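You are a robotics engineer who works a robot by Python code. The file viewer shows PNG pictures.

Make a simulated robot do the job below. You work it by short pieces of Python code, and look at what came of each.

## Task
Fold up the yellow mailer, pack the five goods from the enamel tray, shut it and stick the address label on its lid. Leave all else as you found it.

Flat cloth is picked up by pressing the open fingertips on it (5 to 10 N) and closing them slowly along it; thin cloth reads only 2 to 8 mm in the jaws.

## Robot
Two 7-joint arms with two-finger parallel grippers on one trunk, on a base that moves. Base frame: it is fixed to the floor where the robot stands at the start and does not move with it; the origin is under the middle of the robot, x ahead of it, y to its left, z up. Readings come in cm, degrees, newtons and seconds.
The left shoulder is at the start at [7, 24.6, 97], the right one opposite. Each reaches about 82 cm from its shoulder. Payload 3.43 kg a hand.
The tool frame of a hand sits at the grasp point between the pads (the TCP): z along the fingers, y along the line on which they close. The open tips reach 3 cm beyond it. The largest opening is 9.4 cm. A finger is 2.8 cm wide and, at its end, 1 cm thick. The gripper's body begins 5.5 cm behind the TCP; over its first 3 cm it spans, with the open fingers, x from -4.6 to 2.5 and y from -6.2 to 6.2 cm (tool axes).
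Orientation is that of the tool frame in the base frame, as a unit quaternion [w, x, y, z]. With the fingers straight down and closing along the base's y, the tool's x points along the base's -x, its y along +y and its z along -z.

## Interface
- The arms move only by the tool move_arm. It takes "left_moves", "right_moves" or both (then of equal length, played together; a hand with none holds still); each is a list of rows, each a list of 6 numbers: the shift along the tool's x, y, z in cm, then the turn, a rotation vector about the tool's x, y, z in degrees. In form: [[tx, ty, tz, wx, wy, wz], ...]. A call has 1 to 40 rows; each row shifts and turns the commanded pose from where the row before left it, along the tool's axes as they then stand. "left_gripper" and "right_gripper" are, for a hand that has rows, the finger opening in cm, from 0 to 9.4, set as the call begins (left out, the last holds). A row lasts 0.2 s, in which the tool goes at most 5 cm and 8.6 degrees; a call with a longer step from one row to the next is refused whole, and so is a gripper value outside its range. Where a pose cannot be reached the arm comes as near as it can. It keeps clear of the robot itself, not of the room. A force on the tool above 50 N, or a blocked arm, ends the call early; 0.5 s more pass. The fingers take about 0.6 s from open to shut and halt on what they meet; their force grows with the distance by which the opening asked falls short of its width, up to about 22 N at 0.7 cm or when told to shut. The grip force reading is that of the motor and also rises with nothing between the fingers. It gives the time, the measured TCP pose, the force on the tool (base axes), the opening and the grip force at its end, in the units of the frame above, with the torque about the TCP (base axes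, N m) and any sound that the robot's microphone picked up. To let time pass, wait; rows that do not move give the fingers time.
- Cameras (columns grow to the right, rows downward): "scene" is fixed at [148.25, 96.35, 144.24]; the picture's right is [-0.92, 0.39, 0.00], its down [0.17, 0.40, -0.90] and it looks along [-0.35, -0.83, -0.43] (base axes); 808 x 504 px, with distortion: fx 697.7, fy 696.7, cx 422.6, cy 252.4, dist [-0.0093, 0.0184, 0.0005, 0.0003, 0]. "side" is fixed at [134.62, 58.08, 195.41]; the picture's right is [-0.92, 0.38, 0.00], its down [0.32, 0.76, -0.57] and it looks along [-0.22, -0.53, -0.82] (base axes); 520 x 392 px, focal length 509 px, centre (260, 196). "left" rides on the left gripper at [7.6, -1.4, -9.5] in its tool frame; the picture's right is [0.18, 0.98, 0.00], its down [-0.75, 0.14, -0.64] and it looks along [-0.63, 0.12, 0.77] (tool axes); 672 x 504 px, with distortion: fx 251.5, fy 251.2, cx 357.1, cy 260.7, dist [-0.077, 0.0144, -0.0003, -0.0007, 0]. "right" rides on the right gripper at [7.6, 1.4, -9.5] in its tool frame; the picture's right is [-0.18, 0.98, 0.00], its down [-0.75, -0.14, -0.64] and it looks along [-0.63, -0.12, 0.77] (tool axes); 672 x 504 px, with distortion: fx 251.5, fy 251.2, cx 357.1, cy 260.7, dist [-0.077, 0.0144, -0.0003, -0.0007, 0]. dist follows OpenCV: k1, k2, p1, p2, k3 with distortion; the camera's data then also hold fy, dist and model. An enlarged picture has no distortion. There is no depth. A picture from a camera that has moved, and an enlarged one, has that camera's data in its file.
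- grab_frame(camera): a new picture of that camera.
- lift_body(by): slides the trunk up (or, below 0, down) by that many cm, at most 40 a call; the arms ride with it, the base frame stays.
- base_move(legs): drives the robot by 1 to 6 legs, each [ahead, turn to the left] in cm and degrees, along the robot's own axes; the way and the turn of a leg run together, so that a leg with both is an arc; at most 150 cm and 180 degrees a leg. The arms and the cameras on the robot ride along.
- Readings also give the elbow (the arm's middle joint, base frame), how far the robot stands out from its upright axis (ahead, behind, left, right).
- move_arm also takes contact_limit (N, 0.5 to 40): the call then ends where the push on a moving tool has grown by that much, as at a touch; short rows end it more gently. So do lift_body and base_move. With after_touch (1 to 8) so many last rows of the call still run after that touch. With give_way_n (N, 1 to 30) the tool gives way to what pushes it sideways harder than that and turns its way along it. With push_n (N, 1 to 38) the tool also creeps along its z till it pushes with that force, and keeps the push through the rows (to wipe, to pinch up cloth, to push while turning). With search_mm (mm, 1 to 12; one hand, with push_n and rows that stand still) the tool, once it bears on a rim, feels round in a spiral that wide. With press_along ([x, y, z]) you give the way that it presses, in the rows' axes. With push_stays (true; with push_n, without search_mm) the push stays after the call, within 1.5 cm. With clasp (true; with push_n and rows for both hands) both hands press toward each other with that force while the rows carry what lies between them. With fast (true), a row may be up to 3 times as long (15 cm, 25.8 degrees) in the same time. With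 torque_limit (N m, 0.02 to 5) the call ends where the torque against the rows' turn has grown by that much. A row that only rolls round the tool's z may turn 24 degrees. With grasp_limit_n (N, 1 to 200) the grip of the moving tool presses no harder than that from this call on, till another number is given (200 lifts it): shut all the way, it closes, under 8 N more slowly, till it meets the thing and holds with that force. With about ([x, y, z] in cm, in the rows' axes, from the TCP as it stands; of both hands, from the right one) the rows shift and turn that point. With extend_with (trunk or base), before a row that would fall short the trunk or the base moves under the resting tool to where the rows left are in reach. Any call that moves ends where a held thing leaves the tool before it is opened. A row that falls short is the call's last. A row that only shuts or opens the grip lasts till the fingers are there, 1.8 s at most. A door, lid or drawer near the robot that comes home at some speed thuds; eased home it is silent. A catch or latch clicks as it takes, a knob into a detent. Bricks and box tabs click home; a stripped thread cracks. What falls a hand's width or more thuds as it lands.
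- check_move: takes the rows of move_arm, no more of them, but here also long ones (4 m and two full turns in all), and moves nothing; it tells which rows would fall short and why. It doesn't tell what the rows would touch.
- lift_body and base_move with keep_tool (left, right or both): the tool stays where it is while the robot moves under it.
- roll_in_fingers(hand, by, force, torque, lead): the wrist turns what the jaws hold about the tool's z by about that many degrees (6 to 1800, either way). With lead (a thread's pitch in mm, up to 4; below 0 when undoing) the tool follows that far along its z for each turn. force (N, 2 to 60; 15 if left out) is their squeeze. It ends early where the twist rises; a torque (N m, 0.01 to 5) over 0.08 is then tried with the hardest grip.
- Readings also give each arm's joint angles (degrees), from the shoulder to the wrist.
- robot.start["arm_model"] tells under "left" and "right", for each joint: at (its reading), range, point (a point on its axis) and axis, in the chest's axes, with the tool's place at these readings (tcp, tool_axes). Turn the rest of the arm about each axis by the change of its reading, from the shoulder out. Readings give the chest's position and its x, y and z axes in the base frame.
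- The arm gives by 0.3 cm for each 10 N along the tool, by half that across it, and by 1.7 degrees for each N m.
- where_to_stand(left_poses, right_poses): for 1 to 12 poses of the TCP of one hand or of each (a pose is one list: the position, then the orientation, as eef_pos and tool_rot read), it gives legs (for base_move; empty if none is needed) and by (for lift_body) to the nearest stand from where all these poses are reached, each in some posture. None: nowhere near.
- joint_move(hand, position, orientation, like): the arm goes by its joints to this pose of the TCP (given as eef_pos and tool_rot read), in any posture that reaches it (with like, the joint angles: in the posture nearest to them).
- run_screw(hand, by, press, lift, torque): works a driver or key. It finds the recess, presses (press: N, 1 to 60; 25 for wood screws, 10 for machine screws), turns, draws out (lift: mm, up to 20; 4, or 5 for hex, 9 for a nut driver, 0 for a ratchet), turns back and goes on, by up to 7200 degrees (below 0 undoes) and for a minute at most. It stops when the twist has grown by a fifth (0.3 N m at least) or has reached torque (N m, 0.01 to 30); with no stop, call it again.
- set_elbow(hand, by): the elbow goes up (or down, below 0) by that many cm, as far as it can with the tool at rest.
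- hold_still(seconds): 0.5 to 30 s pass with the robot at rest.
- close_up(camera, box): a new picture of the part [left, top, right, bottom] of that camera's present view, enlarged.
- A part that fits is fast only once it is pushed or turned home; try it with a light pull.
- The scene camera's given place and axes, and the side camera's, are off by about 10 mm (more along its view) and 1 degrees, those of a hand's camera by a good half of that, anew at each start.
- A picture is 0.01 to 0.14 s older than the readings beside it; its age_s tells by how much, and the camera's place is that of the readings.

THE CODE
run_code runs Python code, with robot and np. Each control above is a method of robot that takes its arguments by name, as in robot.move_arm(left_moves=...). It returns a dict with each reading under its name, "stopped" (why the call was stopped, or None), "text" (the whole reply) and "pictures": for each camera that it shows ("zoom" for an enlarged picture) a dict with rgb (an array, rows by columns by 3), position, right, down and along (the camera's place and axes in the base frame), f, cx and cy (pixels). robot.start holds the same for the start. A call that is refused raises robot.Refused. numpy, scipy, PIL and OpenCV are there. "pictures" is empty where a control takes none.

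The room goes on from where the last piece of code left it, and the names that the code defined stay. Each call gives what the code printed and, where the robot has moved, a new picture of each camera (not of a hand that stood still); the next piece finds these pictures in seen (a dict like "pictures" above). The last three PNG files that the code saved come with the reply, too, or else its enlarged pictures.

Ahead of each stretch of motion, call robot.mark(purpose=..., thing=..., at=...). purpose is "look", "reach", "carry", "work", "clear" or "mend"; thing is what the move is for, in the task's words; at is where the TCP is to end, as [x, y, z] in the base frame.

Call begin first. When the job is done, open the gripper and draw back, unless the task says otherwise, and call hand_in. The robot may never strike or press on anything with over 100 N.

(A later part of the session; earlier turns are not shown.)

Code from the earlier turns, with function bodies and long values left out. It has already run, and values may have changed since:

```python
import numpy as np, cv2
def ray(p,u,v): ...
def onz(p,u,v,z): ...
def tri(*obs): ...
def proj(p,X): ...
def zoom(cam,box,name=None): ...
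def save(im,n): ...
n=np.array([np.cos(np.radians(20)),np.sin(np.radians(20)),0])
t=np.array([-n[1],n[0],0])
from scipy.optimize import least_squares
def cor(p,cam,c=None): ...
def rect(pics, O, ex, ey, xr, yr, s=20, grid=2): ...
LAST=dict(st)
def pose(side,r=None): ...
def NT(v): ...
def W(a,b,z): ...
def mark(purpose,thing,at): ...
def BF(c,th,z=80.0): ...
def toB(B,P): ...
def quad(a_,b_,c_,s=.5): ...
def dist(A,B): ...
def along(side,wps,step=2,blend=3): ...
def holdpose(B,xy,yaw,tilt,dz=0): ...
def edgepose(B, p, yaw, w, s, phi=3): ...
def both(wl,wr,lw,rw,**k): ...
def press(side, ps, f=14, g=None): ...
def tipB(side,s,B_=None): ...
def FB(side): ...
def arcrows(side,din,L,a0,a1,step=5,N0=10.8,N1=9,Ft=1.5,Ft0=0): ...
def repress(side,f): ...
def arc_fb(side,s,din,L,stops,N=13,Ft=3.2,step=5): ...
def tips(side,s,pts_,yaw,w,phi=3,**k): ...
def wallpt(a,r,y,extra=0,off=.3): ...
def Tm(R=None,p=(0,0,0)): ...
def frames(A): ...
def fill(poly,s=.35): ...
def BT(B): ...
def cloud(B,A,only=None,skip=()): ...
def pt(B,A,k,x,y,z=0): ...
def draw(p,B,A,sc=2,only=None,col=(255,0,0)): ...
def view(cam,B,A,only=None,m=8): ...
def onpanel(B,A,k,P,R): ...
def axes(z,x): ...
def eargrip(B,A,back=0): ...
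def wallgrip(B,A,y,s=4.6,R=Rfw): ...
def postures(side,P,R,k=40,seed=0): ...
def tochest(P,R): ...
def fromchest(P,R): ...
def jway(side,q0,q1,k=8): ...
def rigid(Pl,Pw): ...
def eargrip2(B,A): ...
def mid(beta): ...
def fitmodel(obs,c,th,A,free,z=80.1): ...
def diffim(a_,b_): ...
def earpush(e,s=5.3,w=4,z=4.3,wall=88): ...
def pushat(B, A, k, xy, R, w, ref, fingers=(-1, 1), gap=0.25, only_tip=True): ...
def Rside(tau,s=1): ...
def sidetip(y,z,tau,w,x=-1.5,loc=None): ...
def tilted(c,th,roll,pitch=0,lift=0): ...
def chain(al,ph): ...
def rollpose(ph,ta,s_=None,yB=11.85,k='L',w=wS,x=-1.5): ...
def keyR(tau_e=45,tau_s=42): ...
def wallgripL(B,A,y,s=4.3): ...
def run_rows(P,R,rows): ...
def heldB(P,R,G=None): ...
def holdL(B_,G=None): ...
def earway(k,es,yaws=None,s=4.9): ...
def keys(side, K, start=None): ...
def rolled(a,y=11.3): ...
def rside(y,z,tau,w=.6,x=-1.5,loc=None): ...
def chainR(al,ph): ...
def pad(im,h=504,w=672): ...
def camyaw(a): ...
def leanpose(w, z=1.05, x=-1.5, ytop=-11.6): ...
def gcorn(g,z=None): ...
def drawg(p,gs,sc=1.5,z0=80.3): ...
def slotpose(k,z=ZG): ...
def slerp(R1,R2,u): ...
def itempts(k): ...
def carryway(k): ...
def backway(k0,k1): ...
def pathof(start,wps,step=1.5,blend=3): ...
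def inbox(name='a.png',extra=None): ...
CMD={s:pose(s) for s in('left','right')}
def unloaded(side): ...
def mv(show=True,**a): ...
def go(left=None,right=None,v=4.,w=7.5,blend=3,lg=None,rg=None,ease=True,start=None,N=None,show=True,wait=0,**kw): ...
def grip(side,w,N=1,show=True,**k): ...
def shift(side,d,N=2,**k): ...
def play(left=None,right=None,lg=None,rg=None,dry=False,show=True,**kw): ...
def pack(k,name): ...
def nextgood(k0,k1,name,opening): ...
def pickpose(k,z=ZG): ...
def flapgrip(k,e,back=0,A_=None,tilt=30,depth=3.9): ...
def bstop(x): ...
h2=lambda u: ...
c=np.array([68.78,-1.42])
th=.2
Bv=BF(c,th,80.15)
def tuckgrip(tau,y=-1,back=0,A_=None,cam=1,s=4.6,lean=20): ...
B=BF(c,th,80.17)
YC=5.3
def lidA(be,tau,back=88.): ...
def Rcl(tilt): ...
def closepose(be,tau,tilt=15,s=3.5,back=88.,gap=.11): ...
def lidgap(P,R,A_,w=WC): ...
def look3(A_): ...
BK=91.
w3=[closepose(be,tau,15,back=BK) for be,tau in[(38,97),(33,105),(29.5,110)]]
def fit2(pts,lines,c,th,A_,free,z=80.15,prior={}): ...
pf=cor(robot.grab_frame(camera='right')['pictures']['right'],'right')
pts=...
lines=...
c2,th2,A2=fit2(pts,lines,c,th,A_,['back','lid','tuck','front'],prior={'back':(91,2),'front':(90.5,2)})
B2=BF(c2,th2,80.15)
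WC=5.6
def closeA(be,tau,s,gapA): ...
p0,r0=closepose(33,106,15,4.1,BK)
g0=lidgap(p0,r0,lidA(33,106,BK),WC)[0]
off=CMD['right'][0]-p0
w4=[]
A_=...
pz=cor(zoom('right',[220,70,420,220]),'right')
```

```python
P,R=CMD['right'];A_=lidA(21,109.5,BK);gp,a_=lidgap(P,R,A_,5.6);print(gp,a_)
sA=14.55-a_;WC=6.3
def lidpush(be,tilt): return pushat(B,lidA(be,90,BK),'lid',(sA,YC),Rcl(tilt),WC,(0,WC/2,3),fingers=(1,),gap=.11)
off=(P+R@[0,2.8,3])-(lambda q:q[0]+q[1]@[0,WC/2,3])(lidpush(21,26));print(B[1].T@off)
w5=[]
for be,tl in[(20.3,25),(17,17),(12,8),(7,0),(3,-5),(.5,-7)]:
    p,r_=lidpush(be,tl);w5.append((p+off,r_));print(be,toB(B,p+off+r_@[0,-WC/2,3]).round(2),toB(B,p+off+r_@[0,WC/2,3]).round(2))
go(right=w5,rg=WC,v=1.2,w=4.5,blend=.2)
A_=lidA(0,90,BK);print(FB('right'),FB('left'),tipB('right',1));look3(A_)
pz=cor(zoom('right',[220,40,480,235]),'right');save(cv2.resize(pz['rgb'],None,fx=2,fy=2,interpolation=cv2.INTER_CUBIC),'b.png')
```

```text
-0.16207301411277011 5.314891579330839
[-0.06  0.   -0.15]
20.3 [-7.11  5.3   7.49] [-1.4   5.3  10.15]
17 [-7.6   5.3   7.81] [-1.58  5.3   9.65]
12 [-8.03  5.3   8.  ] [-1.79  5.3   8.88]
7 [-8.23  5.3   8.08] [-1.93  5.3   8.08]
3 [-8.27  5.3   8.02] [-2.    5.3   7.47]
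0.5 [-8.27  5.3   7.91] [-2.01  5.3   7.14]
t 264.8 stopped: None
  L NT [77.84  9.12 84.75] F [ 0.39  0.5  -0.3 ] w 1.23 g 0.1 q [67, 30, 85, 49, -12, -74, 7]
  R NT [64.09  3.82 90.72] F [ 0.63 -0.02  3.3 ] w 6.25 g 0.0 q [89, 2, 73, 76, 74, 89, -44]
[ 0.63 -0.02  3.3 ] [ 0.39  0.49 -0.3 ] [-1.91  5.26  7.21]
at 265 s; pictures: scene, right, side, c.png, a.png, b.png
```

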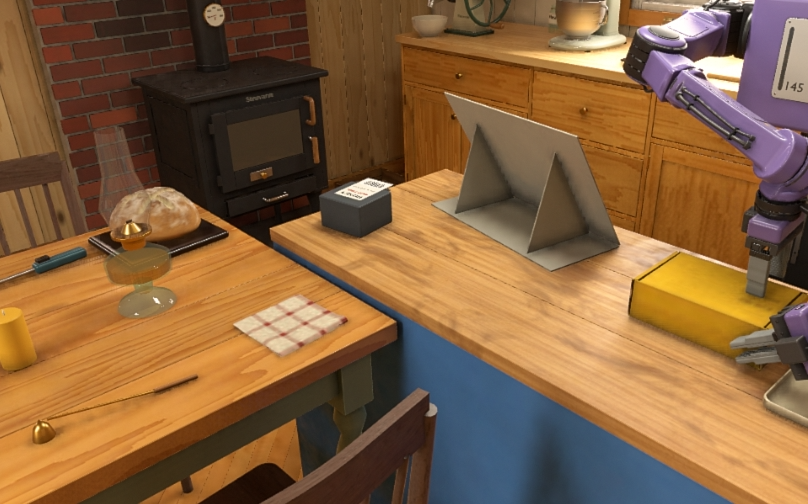

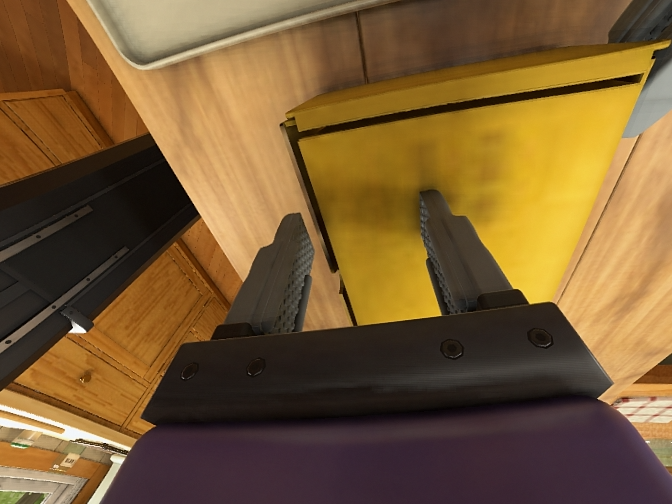

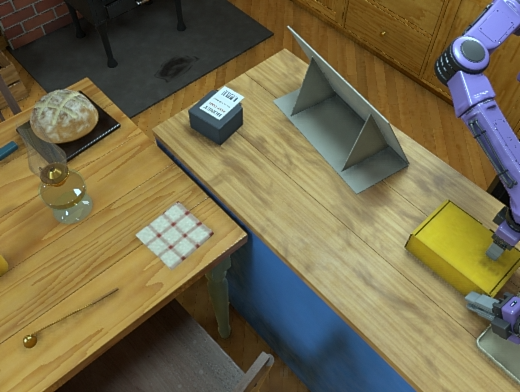

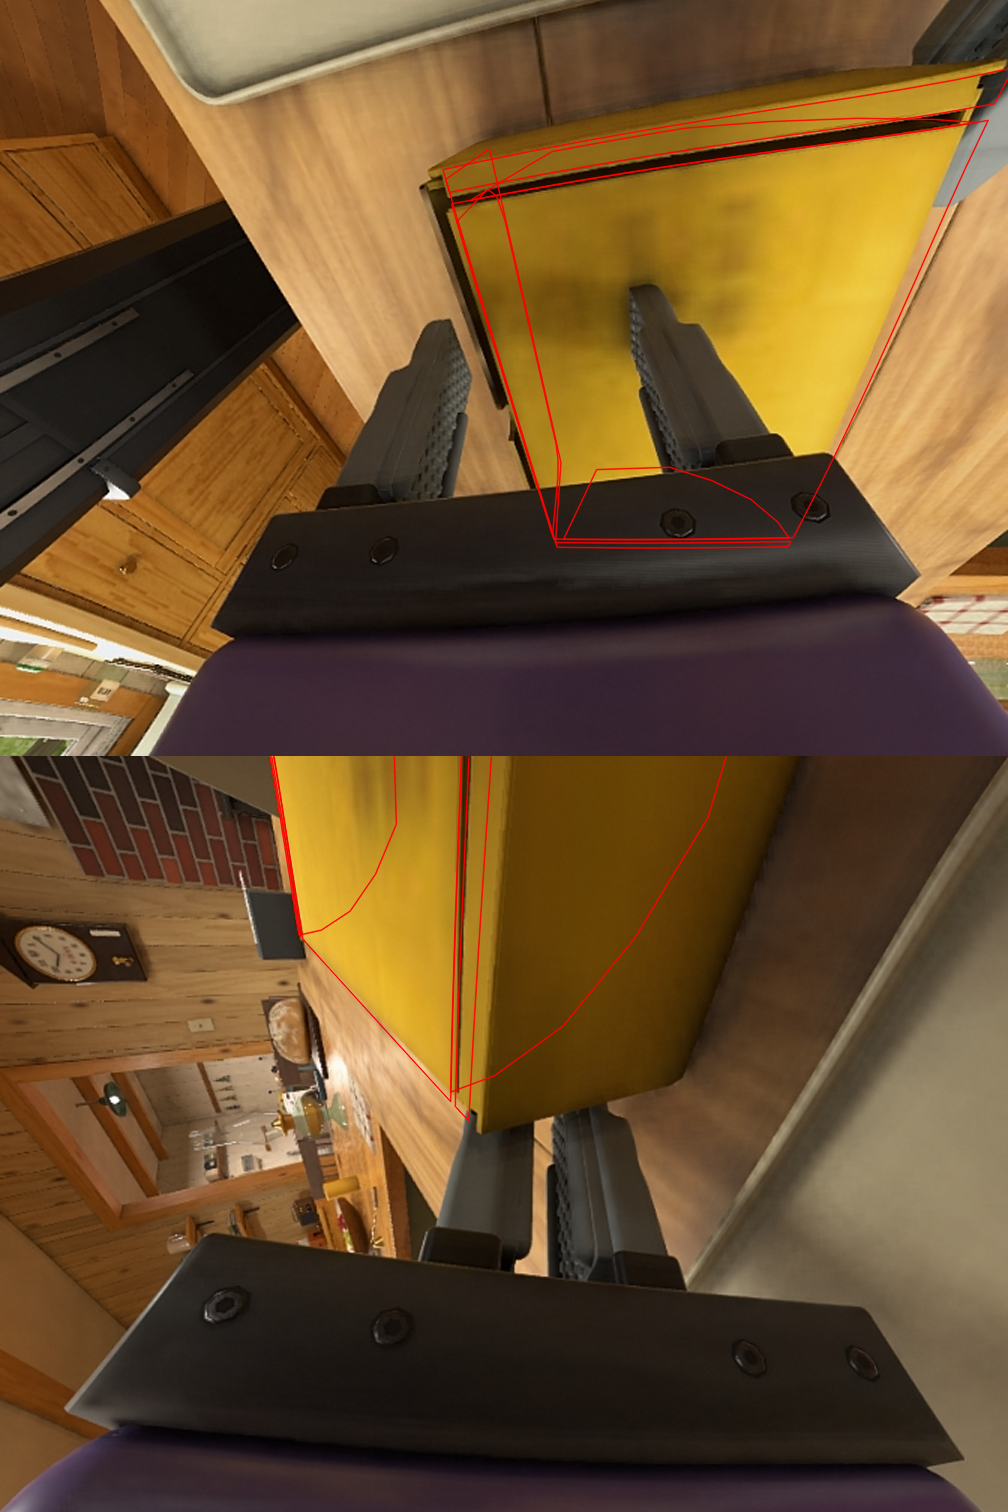

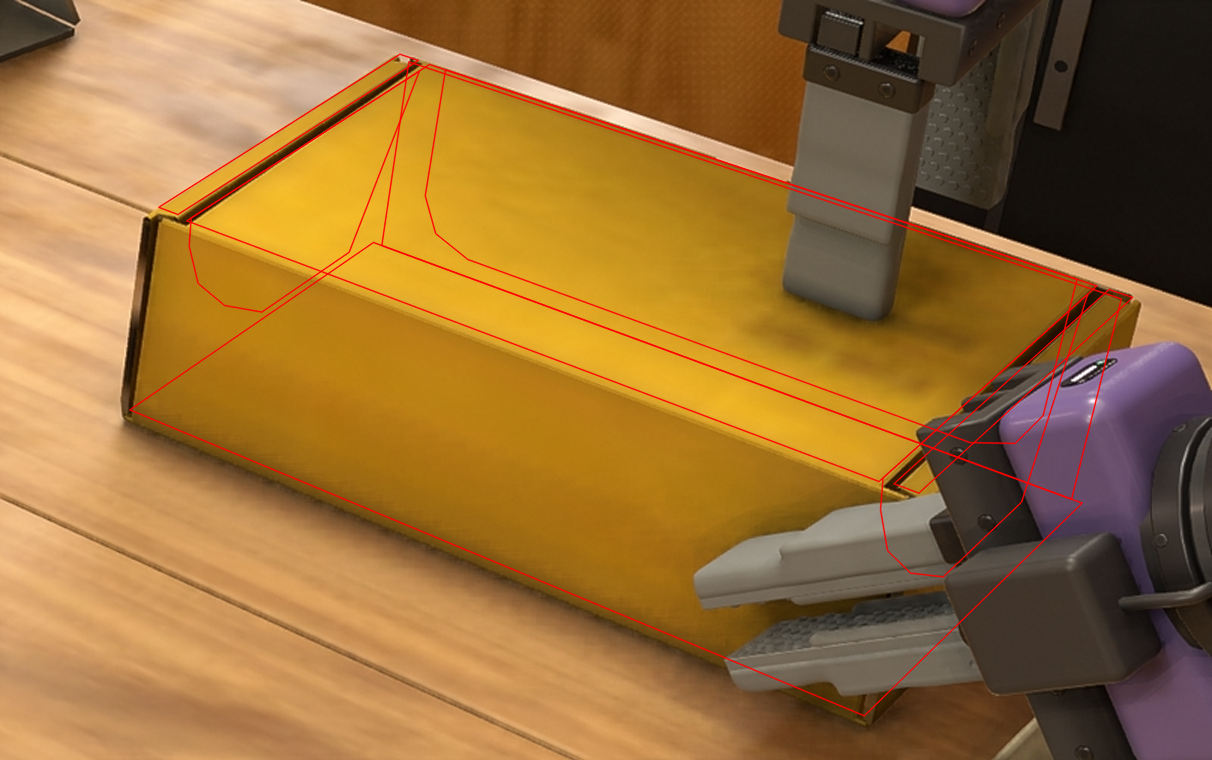

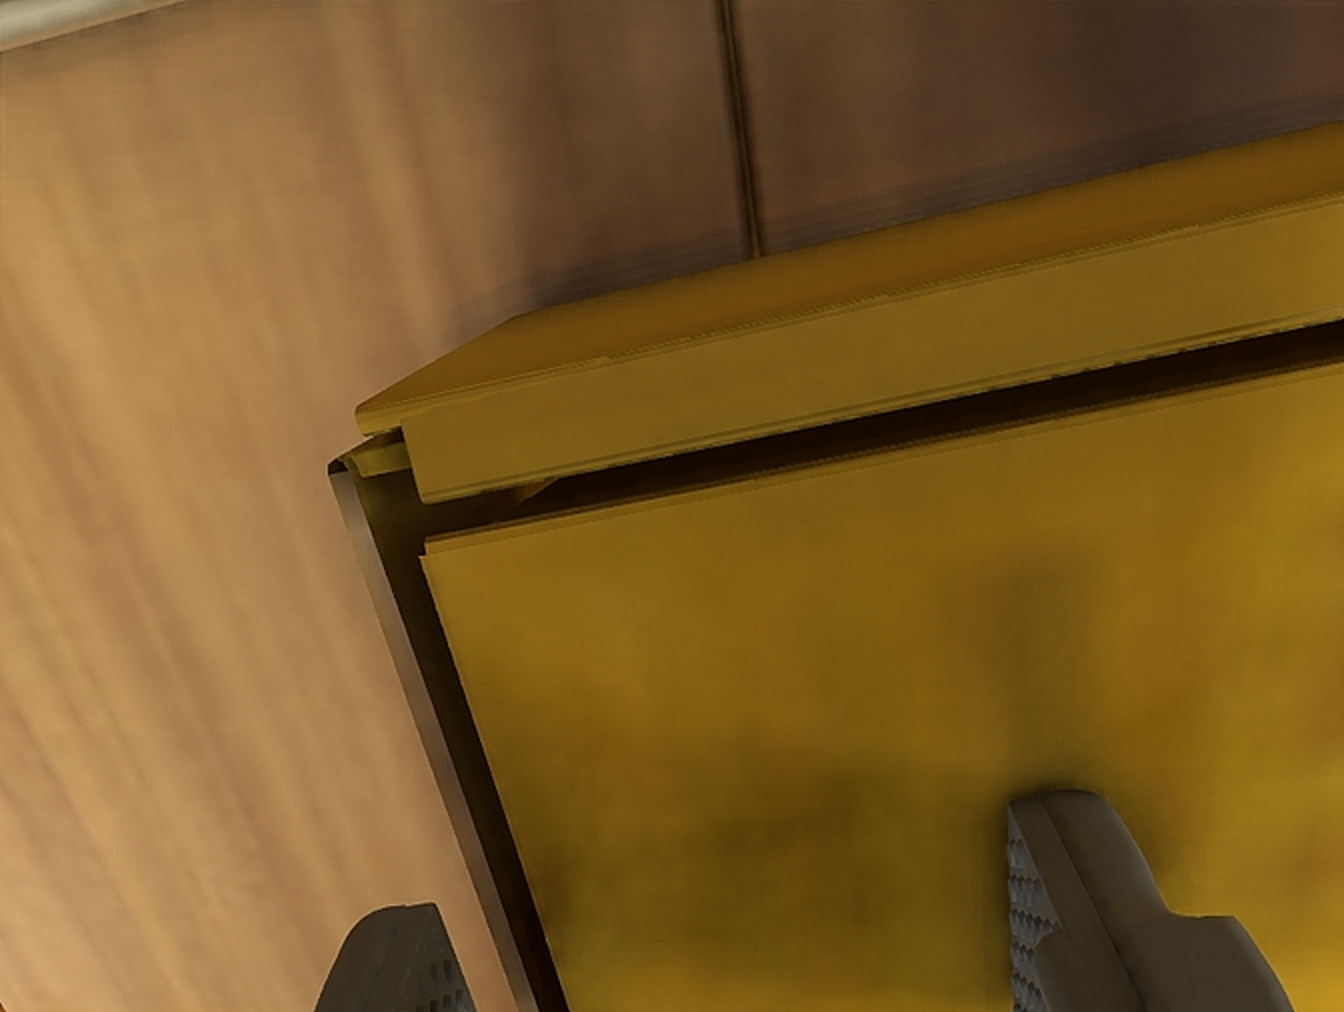

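```python
shift('right',[0,0,-.75],N=3);print(tipB('right',1))
mark('clear','mailer lid',pose('right')[0]+[0,0,3])
shift('right',[0,0,3.0],N=5);print(tipB('right',1))
look3(lidA(0,90,BK))
pz=cor(zoom('right',[220,40,480,235]),'right');save(draw(pz,Bv,lidA(0,90,BK),sc=2,only=['lid','front','s1L']),'b.png')
```

```text
t 265.7 stopped: None
  L NT [77.86  9.11 84.79] F [0.02 0.63 0.8 ] w 1.23 g 0.0 q [67, 30, 85, 49, -12, -74, 7]
  R NT [64.06  3.93 90.19] F [ 0.32 -3.2   9.9 ] w 6.26 g 0.1 q [89, 1, 72, 76, 73, 89, -44]
[-1.92  5.36  6.7 ]
t 267.2 stopped: None
  L NT [77.91  9.23 84.57] F [-0.08 -0.5   0.1 ] w 1.23 g 0.1 q [67, 30, 85, 49, -12, -74, 7]
  R NT [64.18  3.82 92.94] F [-0.67  0.78  0.3 ] w 6.29 g 0.0 q [91, 2, 74, 77, 75, 91, -45]
[-1.82  5.26  9.41]
at 267 s; pictures: scene, right, side, c.png, a.png, b.png
```

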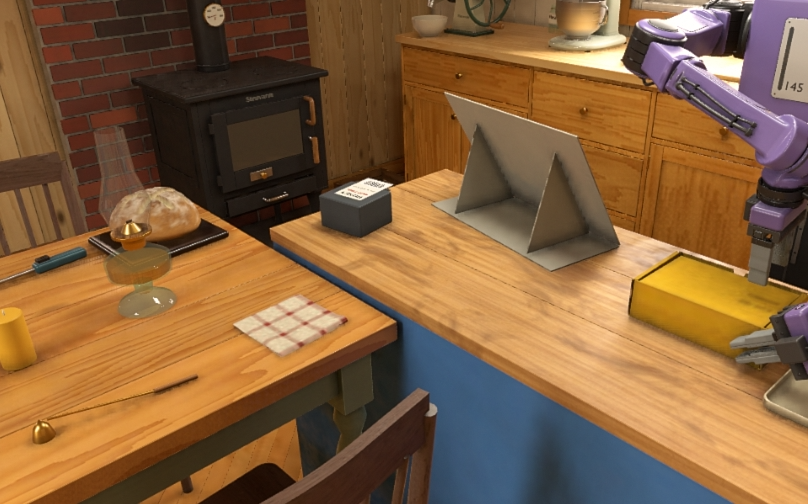

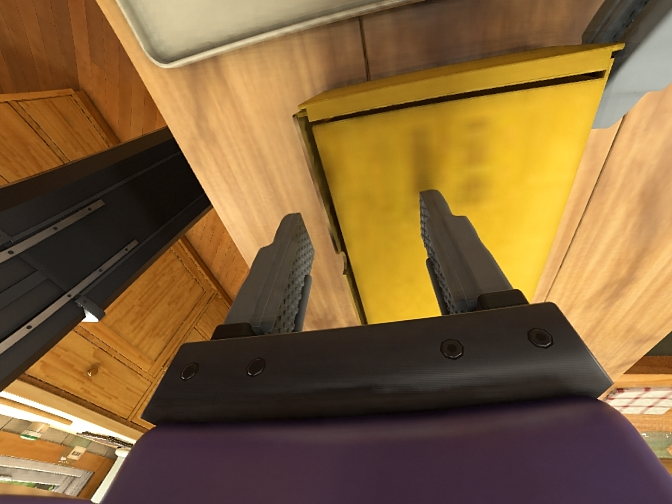

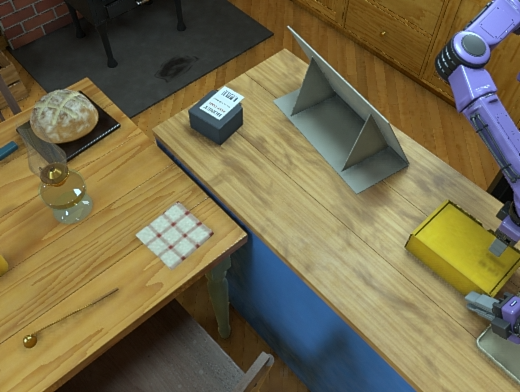

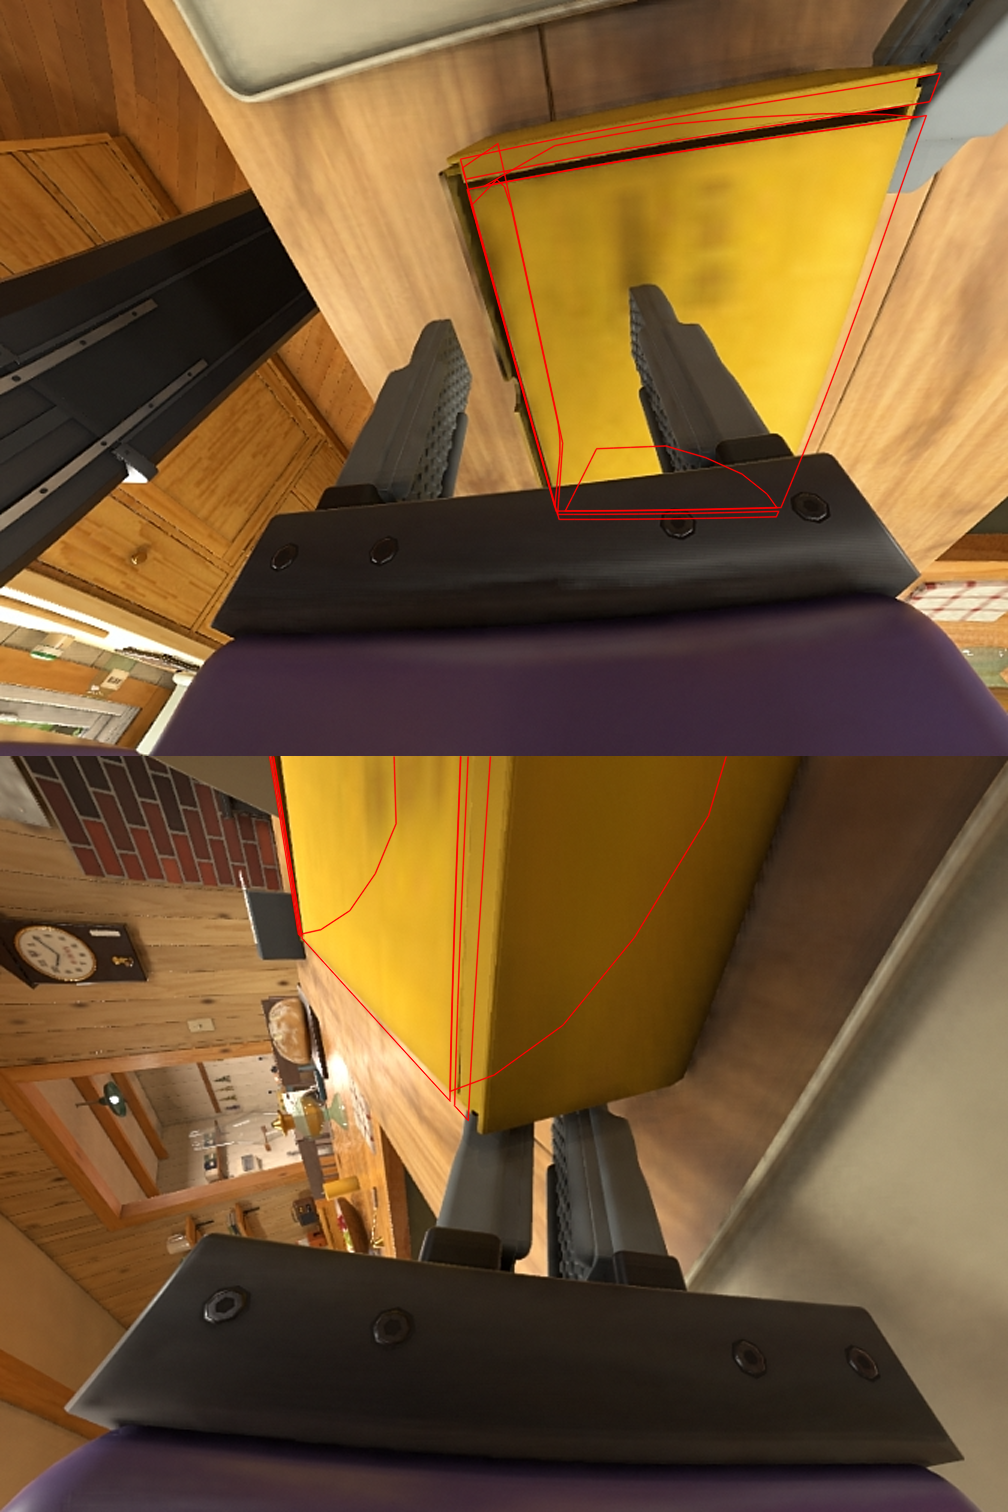

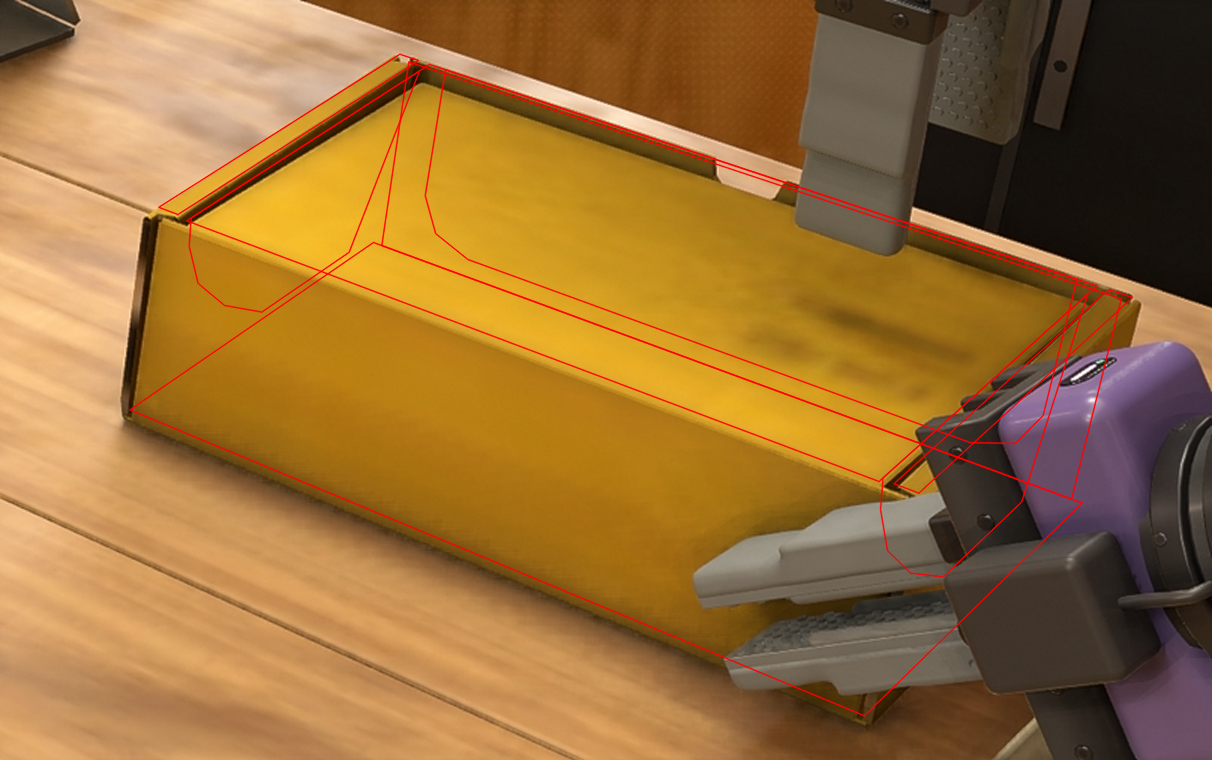

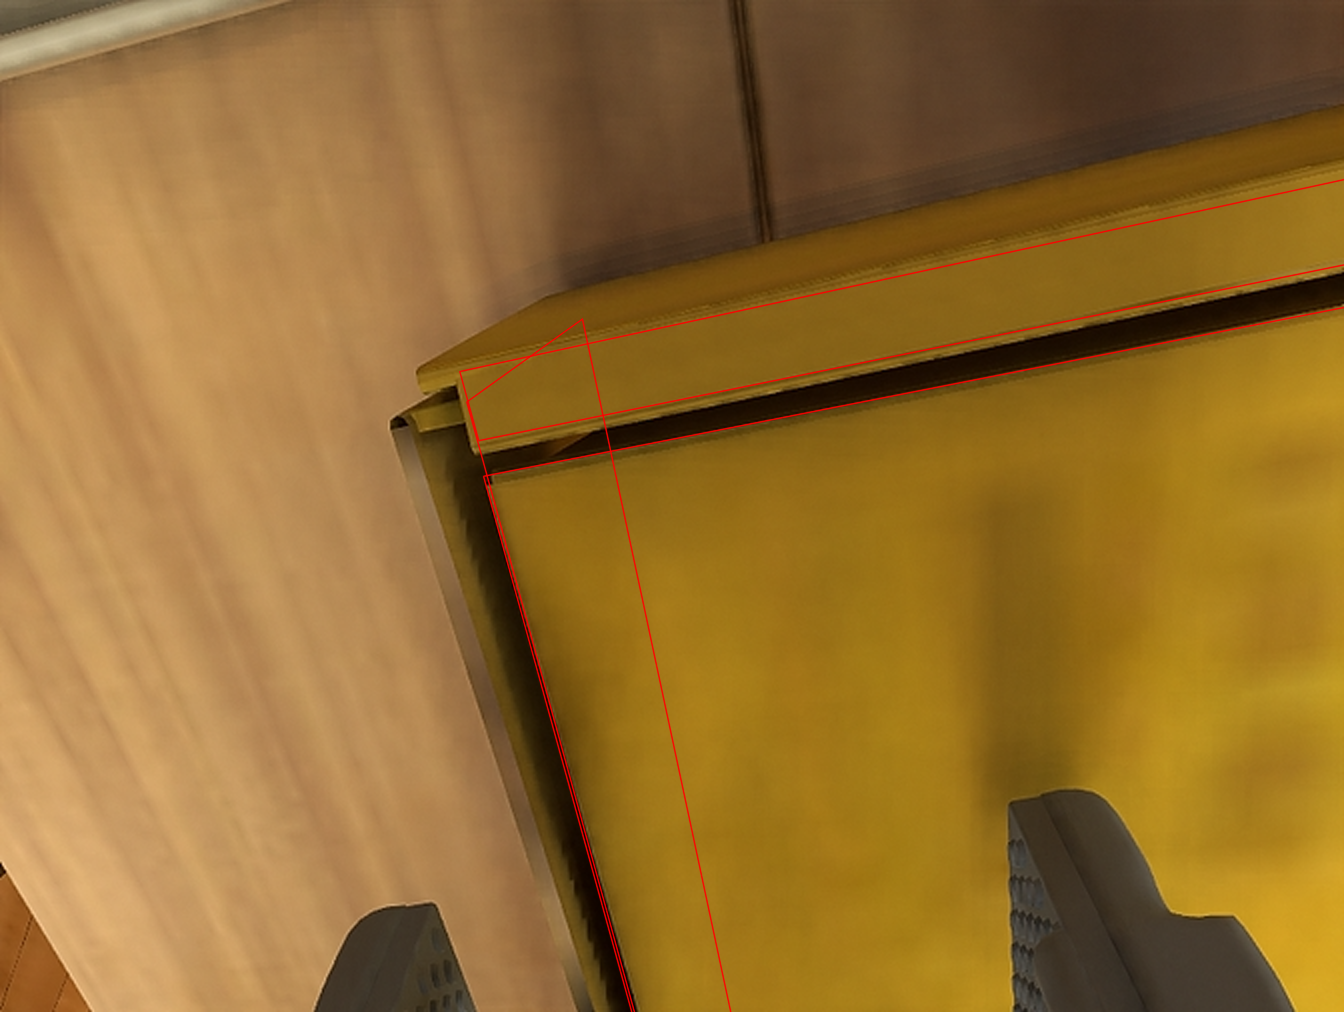

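```python
A=lidA(-2,88,BK);A['front']=86.5
print(LAST['text'])
print(robot.start.keys());print(robot.start['text'][:1500])
sc=cor(robot.grab_frame(camera='scene')['pictures']['scene'],'scene');sd=cor(robot.grab_frame(camera='side')['pictures']['side'],'side')
save(np.hstack([rect([p_],W(0,0,0),n,t,(-120,80),(-220,60),s=2.6,grid=20) for p_ in(sc,sd)]),'a.png')
z1=zoom('side',[170,70,260,150]);z2=zoom('scene',[305,165,410,245])
save(cv2.resize(z1['rgb'],None,fx=2,fy=2,interpolation=cv2.INTER_CUBIC),'b.png');save(cv2.resize(z2['rgb'],None,fx=1.5,fy=1.5,interpolation=cv2.INTER_CUBIC),'c.png')
```

```text
time: 267.2
left_eef_pos: [70.05, 35.32, 84.57]
left_tool_rot: [0.062, -0.115, 0.881, -0.456]
left_ft_force: [0.1, -0.5, 0.1]
left_wrist_torque: [0.01, -0.01, 0.01]
left_gripper_width: 1.23
left_grasp_force: 0.1
left_joint angles: [67.3, 29.7, 84.7, 49.3, -12.5, -73.6, 7.4]
left_elbow: [35.9, 48.12, 110.34]
right_eef_pos: [59.0, 25.54, 92.94]
right_tool_rot: [-0.035, 0.571, 0.819, -0.049]
right_ft_force: [-0.9, 0.5, 0.3]
right_wrist_torque: [-0.02, -0.02, 0.0]
right_gripper_width: 6.29
right_grasp_force: 0.0
right_joint angles: [91.4, 2.2, 73.7, 77.0, 74.9, 91.4, -45.2]
right_elbow: [60.4, -6.08, 120.49]
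right joints allow a turn about the tool's z of: [280.0, -120.0]
trunk travel left (down, up): [-78.8, 5.2]
robot x, y, heading: [19.01, 3.12, 19.7]
stands out: [65.4, 27.2, 42.8, 30.9]
chest position: [18.62, 3.25, 120.59]
chest axes: [[0.9404, 0.3401, -0.0002], [-0.3401, 0.9404, -0.0001], [0.0001, 0.0002, 1.0]]
stops so far: 1
dict_keys(['stopped', 'text', 'time', 'left_eef_pos', 'left_tool_rot', 'left_ft_force', 'left_wrist_torque', 'left_gripper_width', 'left_grasp_force', 'left_joint angles', 'left_elbow', 'right_eef_pos', 'right_tool_rot', 'right_ft_force', 'right_wrist_torque', 'right_gripper_width', 'right_grasp_force', 'right_joint angles', 'right_elbow', 'trunk travel left (down, up)', 'robot x, y, heading', 'stands out', 'chest position', 'chest axes', 'pictures', 'arm_model'])
time: 0.0
left_eef_pos: [52.44, 28.17, 96.66]
left_tool_rot: [0.0, 0.0, 1.0, 0.001]
left_ft_force: [-0.3, -0.5, -0.6]
left_wrist_torque: [-0.01, 0.01, 0.0]
left_gripper_width: 9.36
left_grasp_force: 0.0
left_joint angles: [159.9, 4.7, -1.3, 87.8, 20.6, -85.5, 23.2]
left_elbow: [19.67, 27.06, 123.14]
right_eef_pos: [41.64, -56.85, 96.04]
right_tool_rot: [0.0, 0.0, 1.0, 0.0]
right_ft_force: [-0.6, -0.8, -0.4]
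right_wrist_torque: [-0.02, -0.03, -0.02]
right_gripper_width: 9.37
right_grasp_force: 0.0
right_joint angles: [151.6, 6.3, -52.5, 83.5, 45.4, -88.9, -29.5]
right_elbow: [22.42, -30.1, 121.45]
trunk travel left (down, up): [-55.0, 29.0]
robot x, y, heading: [-0.31, -0.16, 0.0]
stands out: [57.8, 27.2, 34.4, 63.0]
chest position: [-0.06, -0.11, 97.08]
chest axes: [[1.0, 0.0, -0.0001], [0.0, 1.0, 0.0001], [0.0001, -0.0001, 1.0]]
at 267 s; pictures: a.png, b.png, c.png
```

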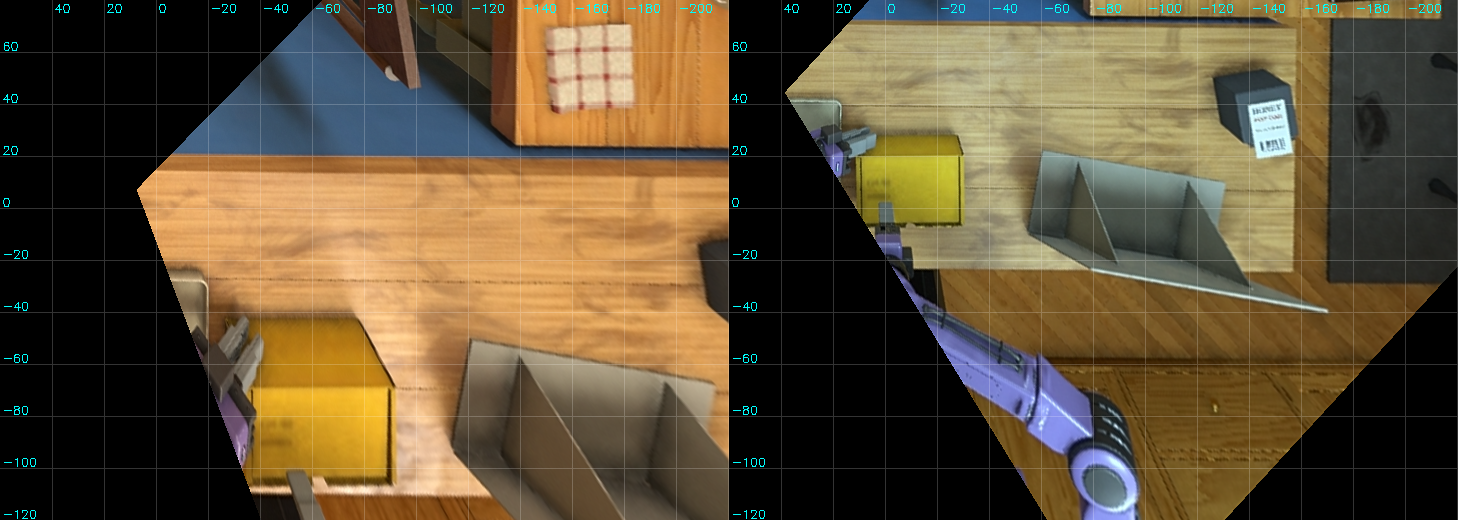

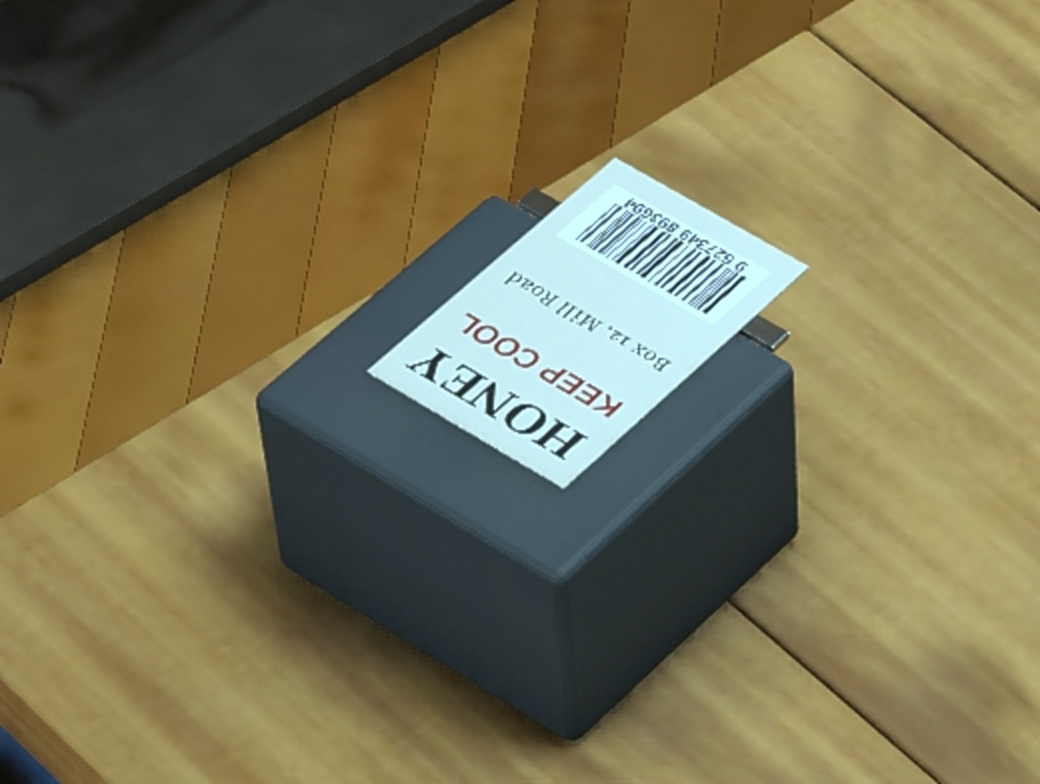

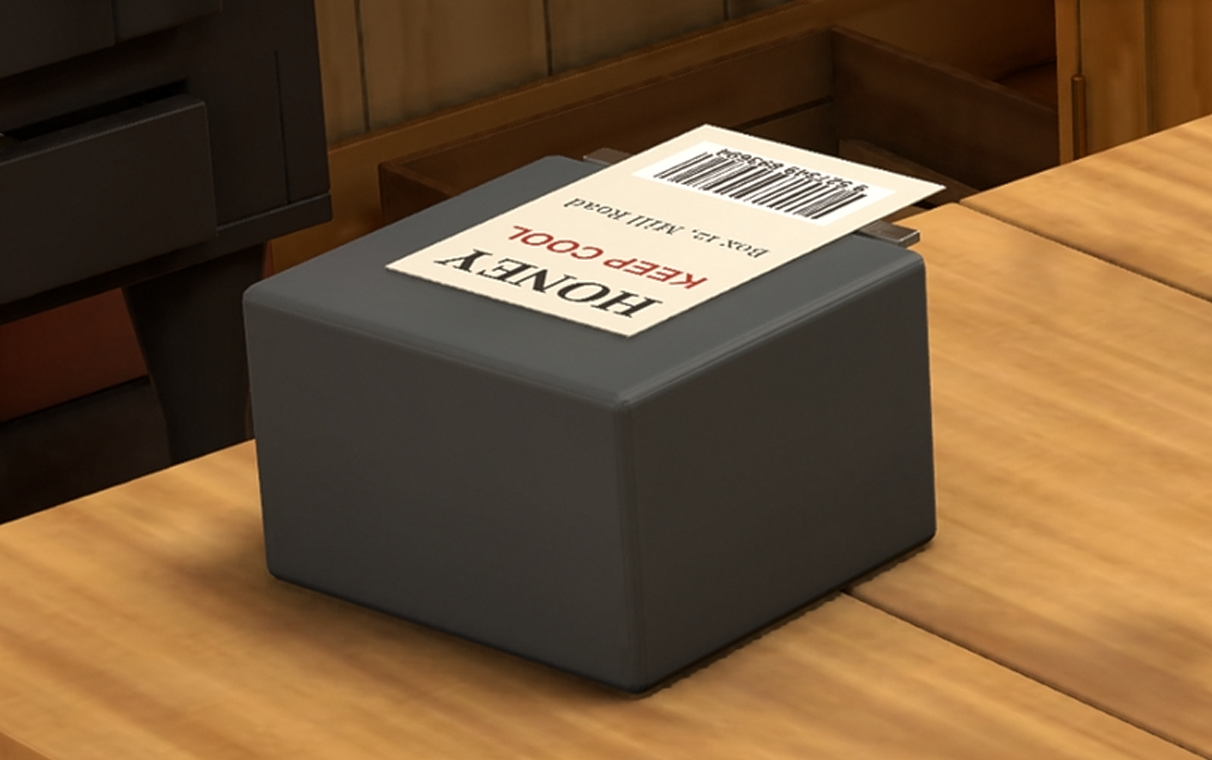

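```python
Z1=cor(z1,'side');Z2=cor(z2,'scene');h15=lambda u:(u+.5)/1.5-.5
F={'freeR':((615,157),(705,124)),'freeL':((809,266),(945,186)),'farL':((567,489),(630,336)),'farR':((366,373),(385,266)),
   'plateL':((789,333),(918,233)),'plateLin':((773,346),(897,241)),'plateR':((536,188),(605,147)),'plateRin':((519,203),(583,156))}
LP={}
for k,(a_,b_) in F.items():
    X,e=tri((Z1,h2(a_[0]),h2(a_[1])),(Z2,h15(b_[0]),h15(b_[1])));LP[k]=NT(X);print(k,NT(X).round(2),e,'| on z=87.4',NT(onz(Z1,h2(a_[0]),h2(a_[1]),87.4)).round(2),NT(onz(Z2,h15(b_[0]),h15(b_[1]),87.4)).round(2))
pf=zoom('right',[215,195,345,340]);save(cv2.resize(pf['rgb'],None,fx=2,fy=2,interpolation=cv2.INTER_CUBIC),'a.png')
pf2=zoom('right',[400,175,530,320]);save(cv2.resize(pf2['rgb'],None,fx=2,fy=2,interpolation=cv2.INTER_CUBIC),'b.png')
pf3=zoom('scene',[722,315,802,375]);save(cv2.resize(pf3['rgb'],None,fx=1.5,fy=1.5,interpolation=cv2.INTER_CUBIC),'c.png')
```

```text
freeR [ 77.29 -82.4   87.71] [0.01, 0.01] | on z=87.4 [ 77.09 -82.65  87.4 ] [ 76.79 -83.07  87.4 ]
freeL [ 75.97 -74.92  87.67] [0.0, 0.0] | on z=87.4 [ 75.79 -75.12  87.4 ] [ 75.51 -75.47  87.4 ]
farL [ 87.19 -72.92  87.68] [0.04, 0.04] | on z=87.4 [ 87.   -73.11  87.4 ] [ 86.79 -73.51  87.4 ]
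farR [ 88.61 -80.4   87.77] [0.01, 0.01] | on z=87.4 [ 88.42 -80.71  87.4 ] [ 88.06 -81.16  87.4 ]
plateL [ 78.16 -73.37  87.5 ] [0.02, 0.02] | on z=87.4 [ 78.08 -73.44  87.4 ] [ 78.   -73.59  87.4 ]
plateLin [ 78.89 -73.27  87.53] [0.02, 0.02] | on z=87.4 [ 78.79 -73.36  87.4 ] [ 78.68 -73.56  87.4 ]
plateR [ 79.91 -83.06  87.65] [0.02, 0.02] | on z=87.4 [ 79.74 -83.26  87.4 ] [ 79.51 -83.62  87.4 ]
plateRin [ 80.73 -82.88  87.69] [0.02, 0.02] | on z=87.4 [ 80.53 -83.11  87.4 ] [ 80.27 -83.52  87.4 ]
at 267 s; pictures: a.png, b.png, c.png
```

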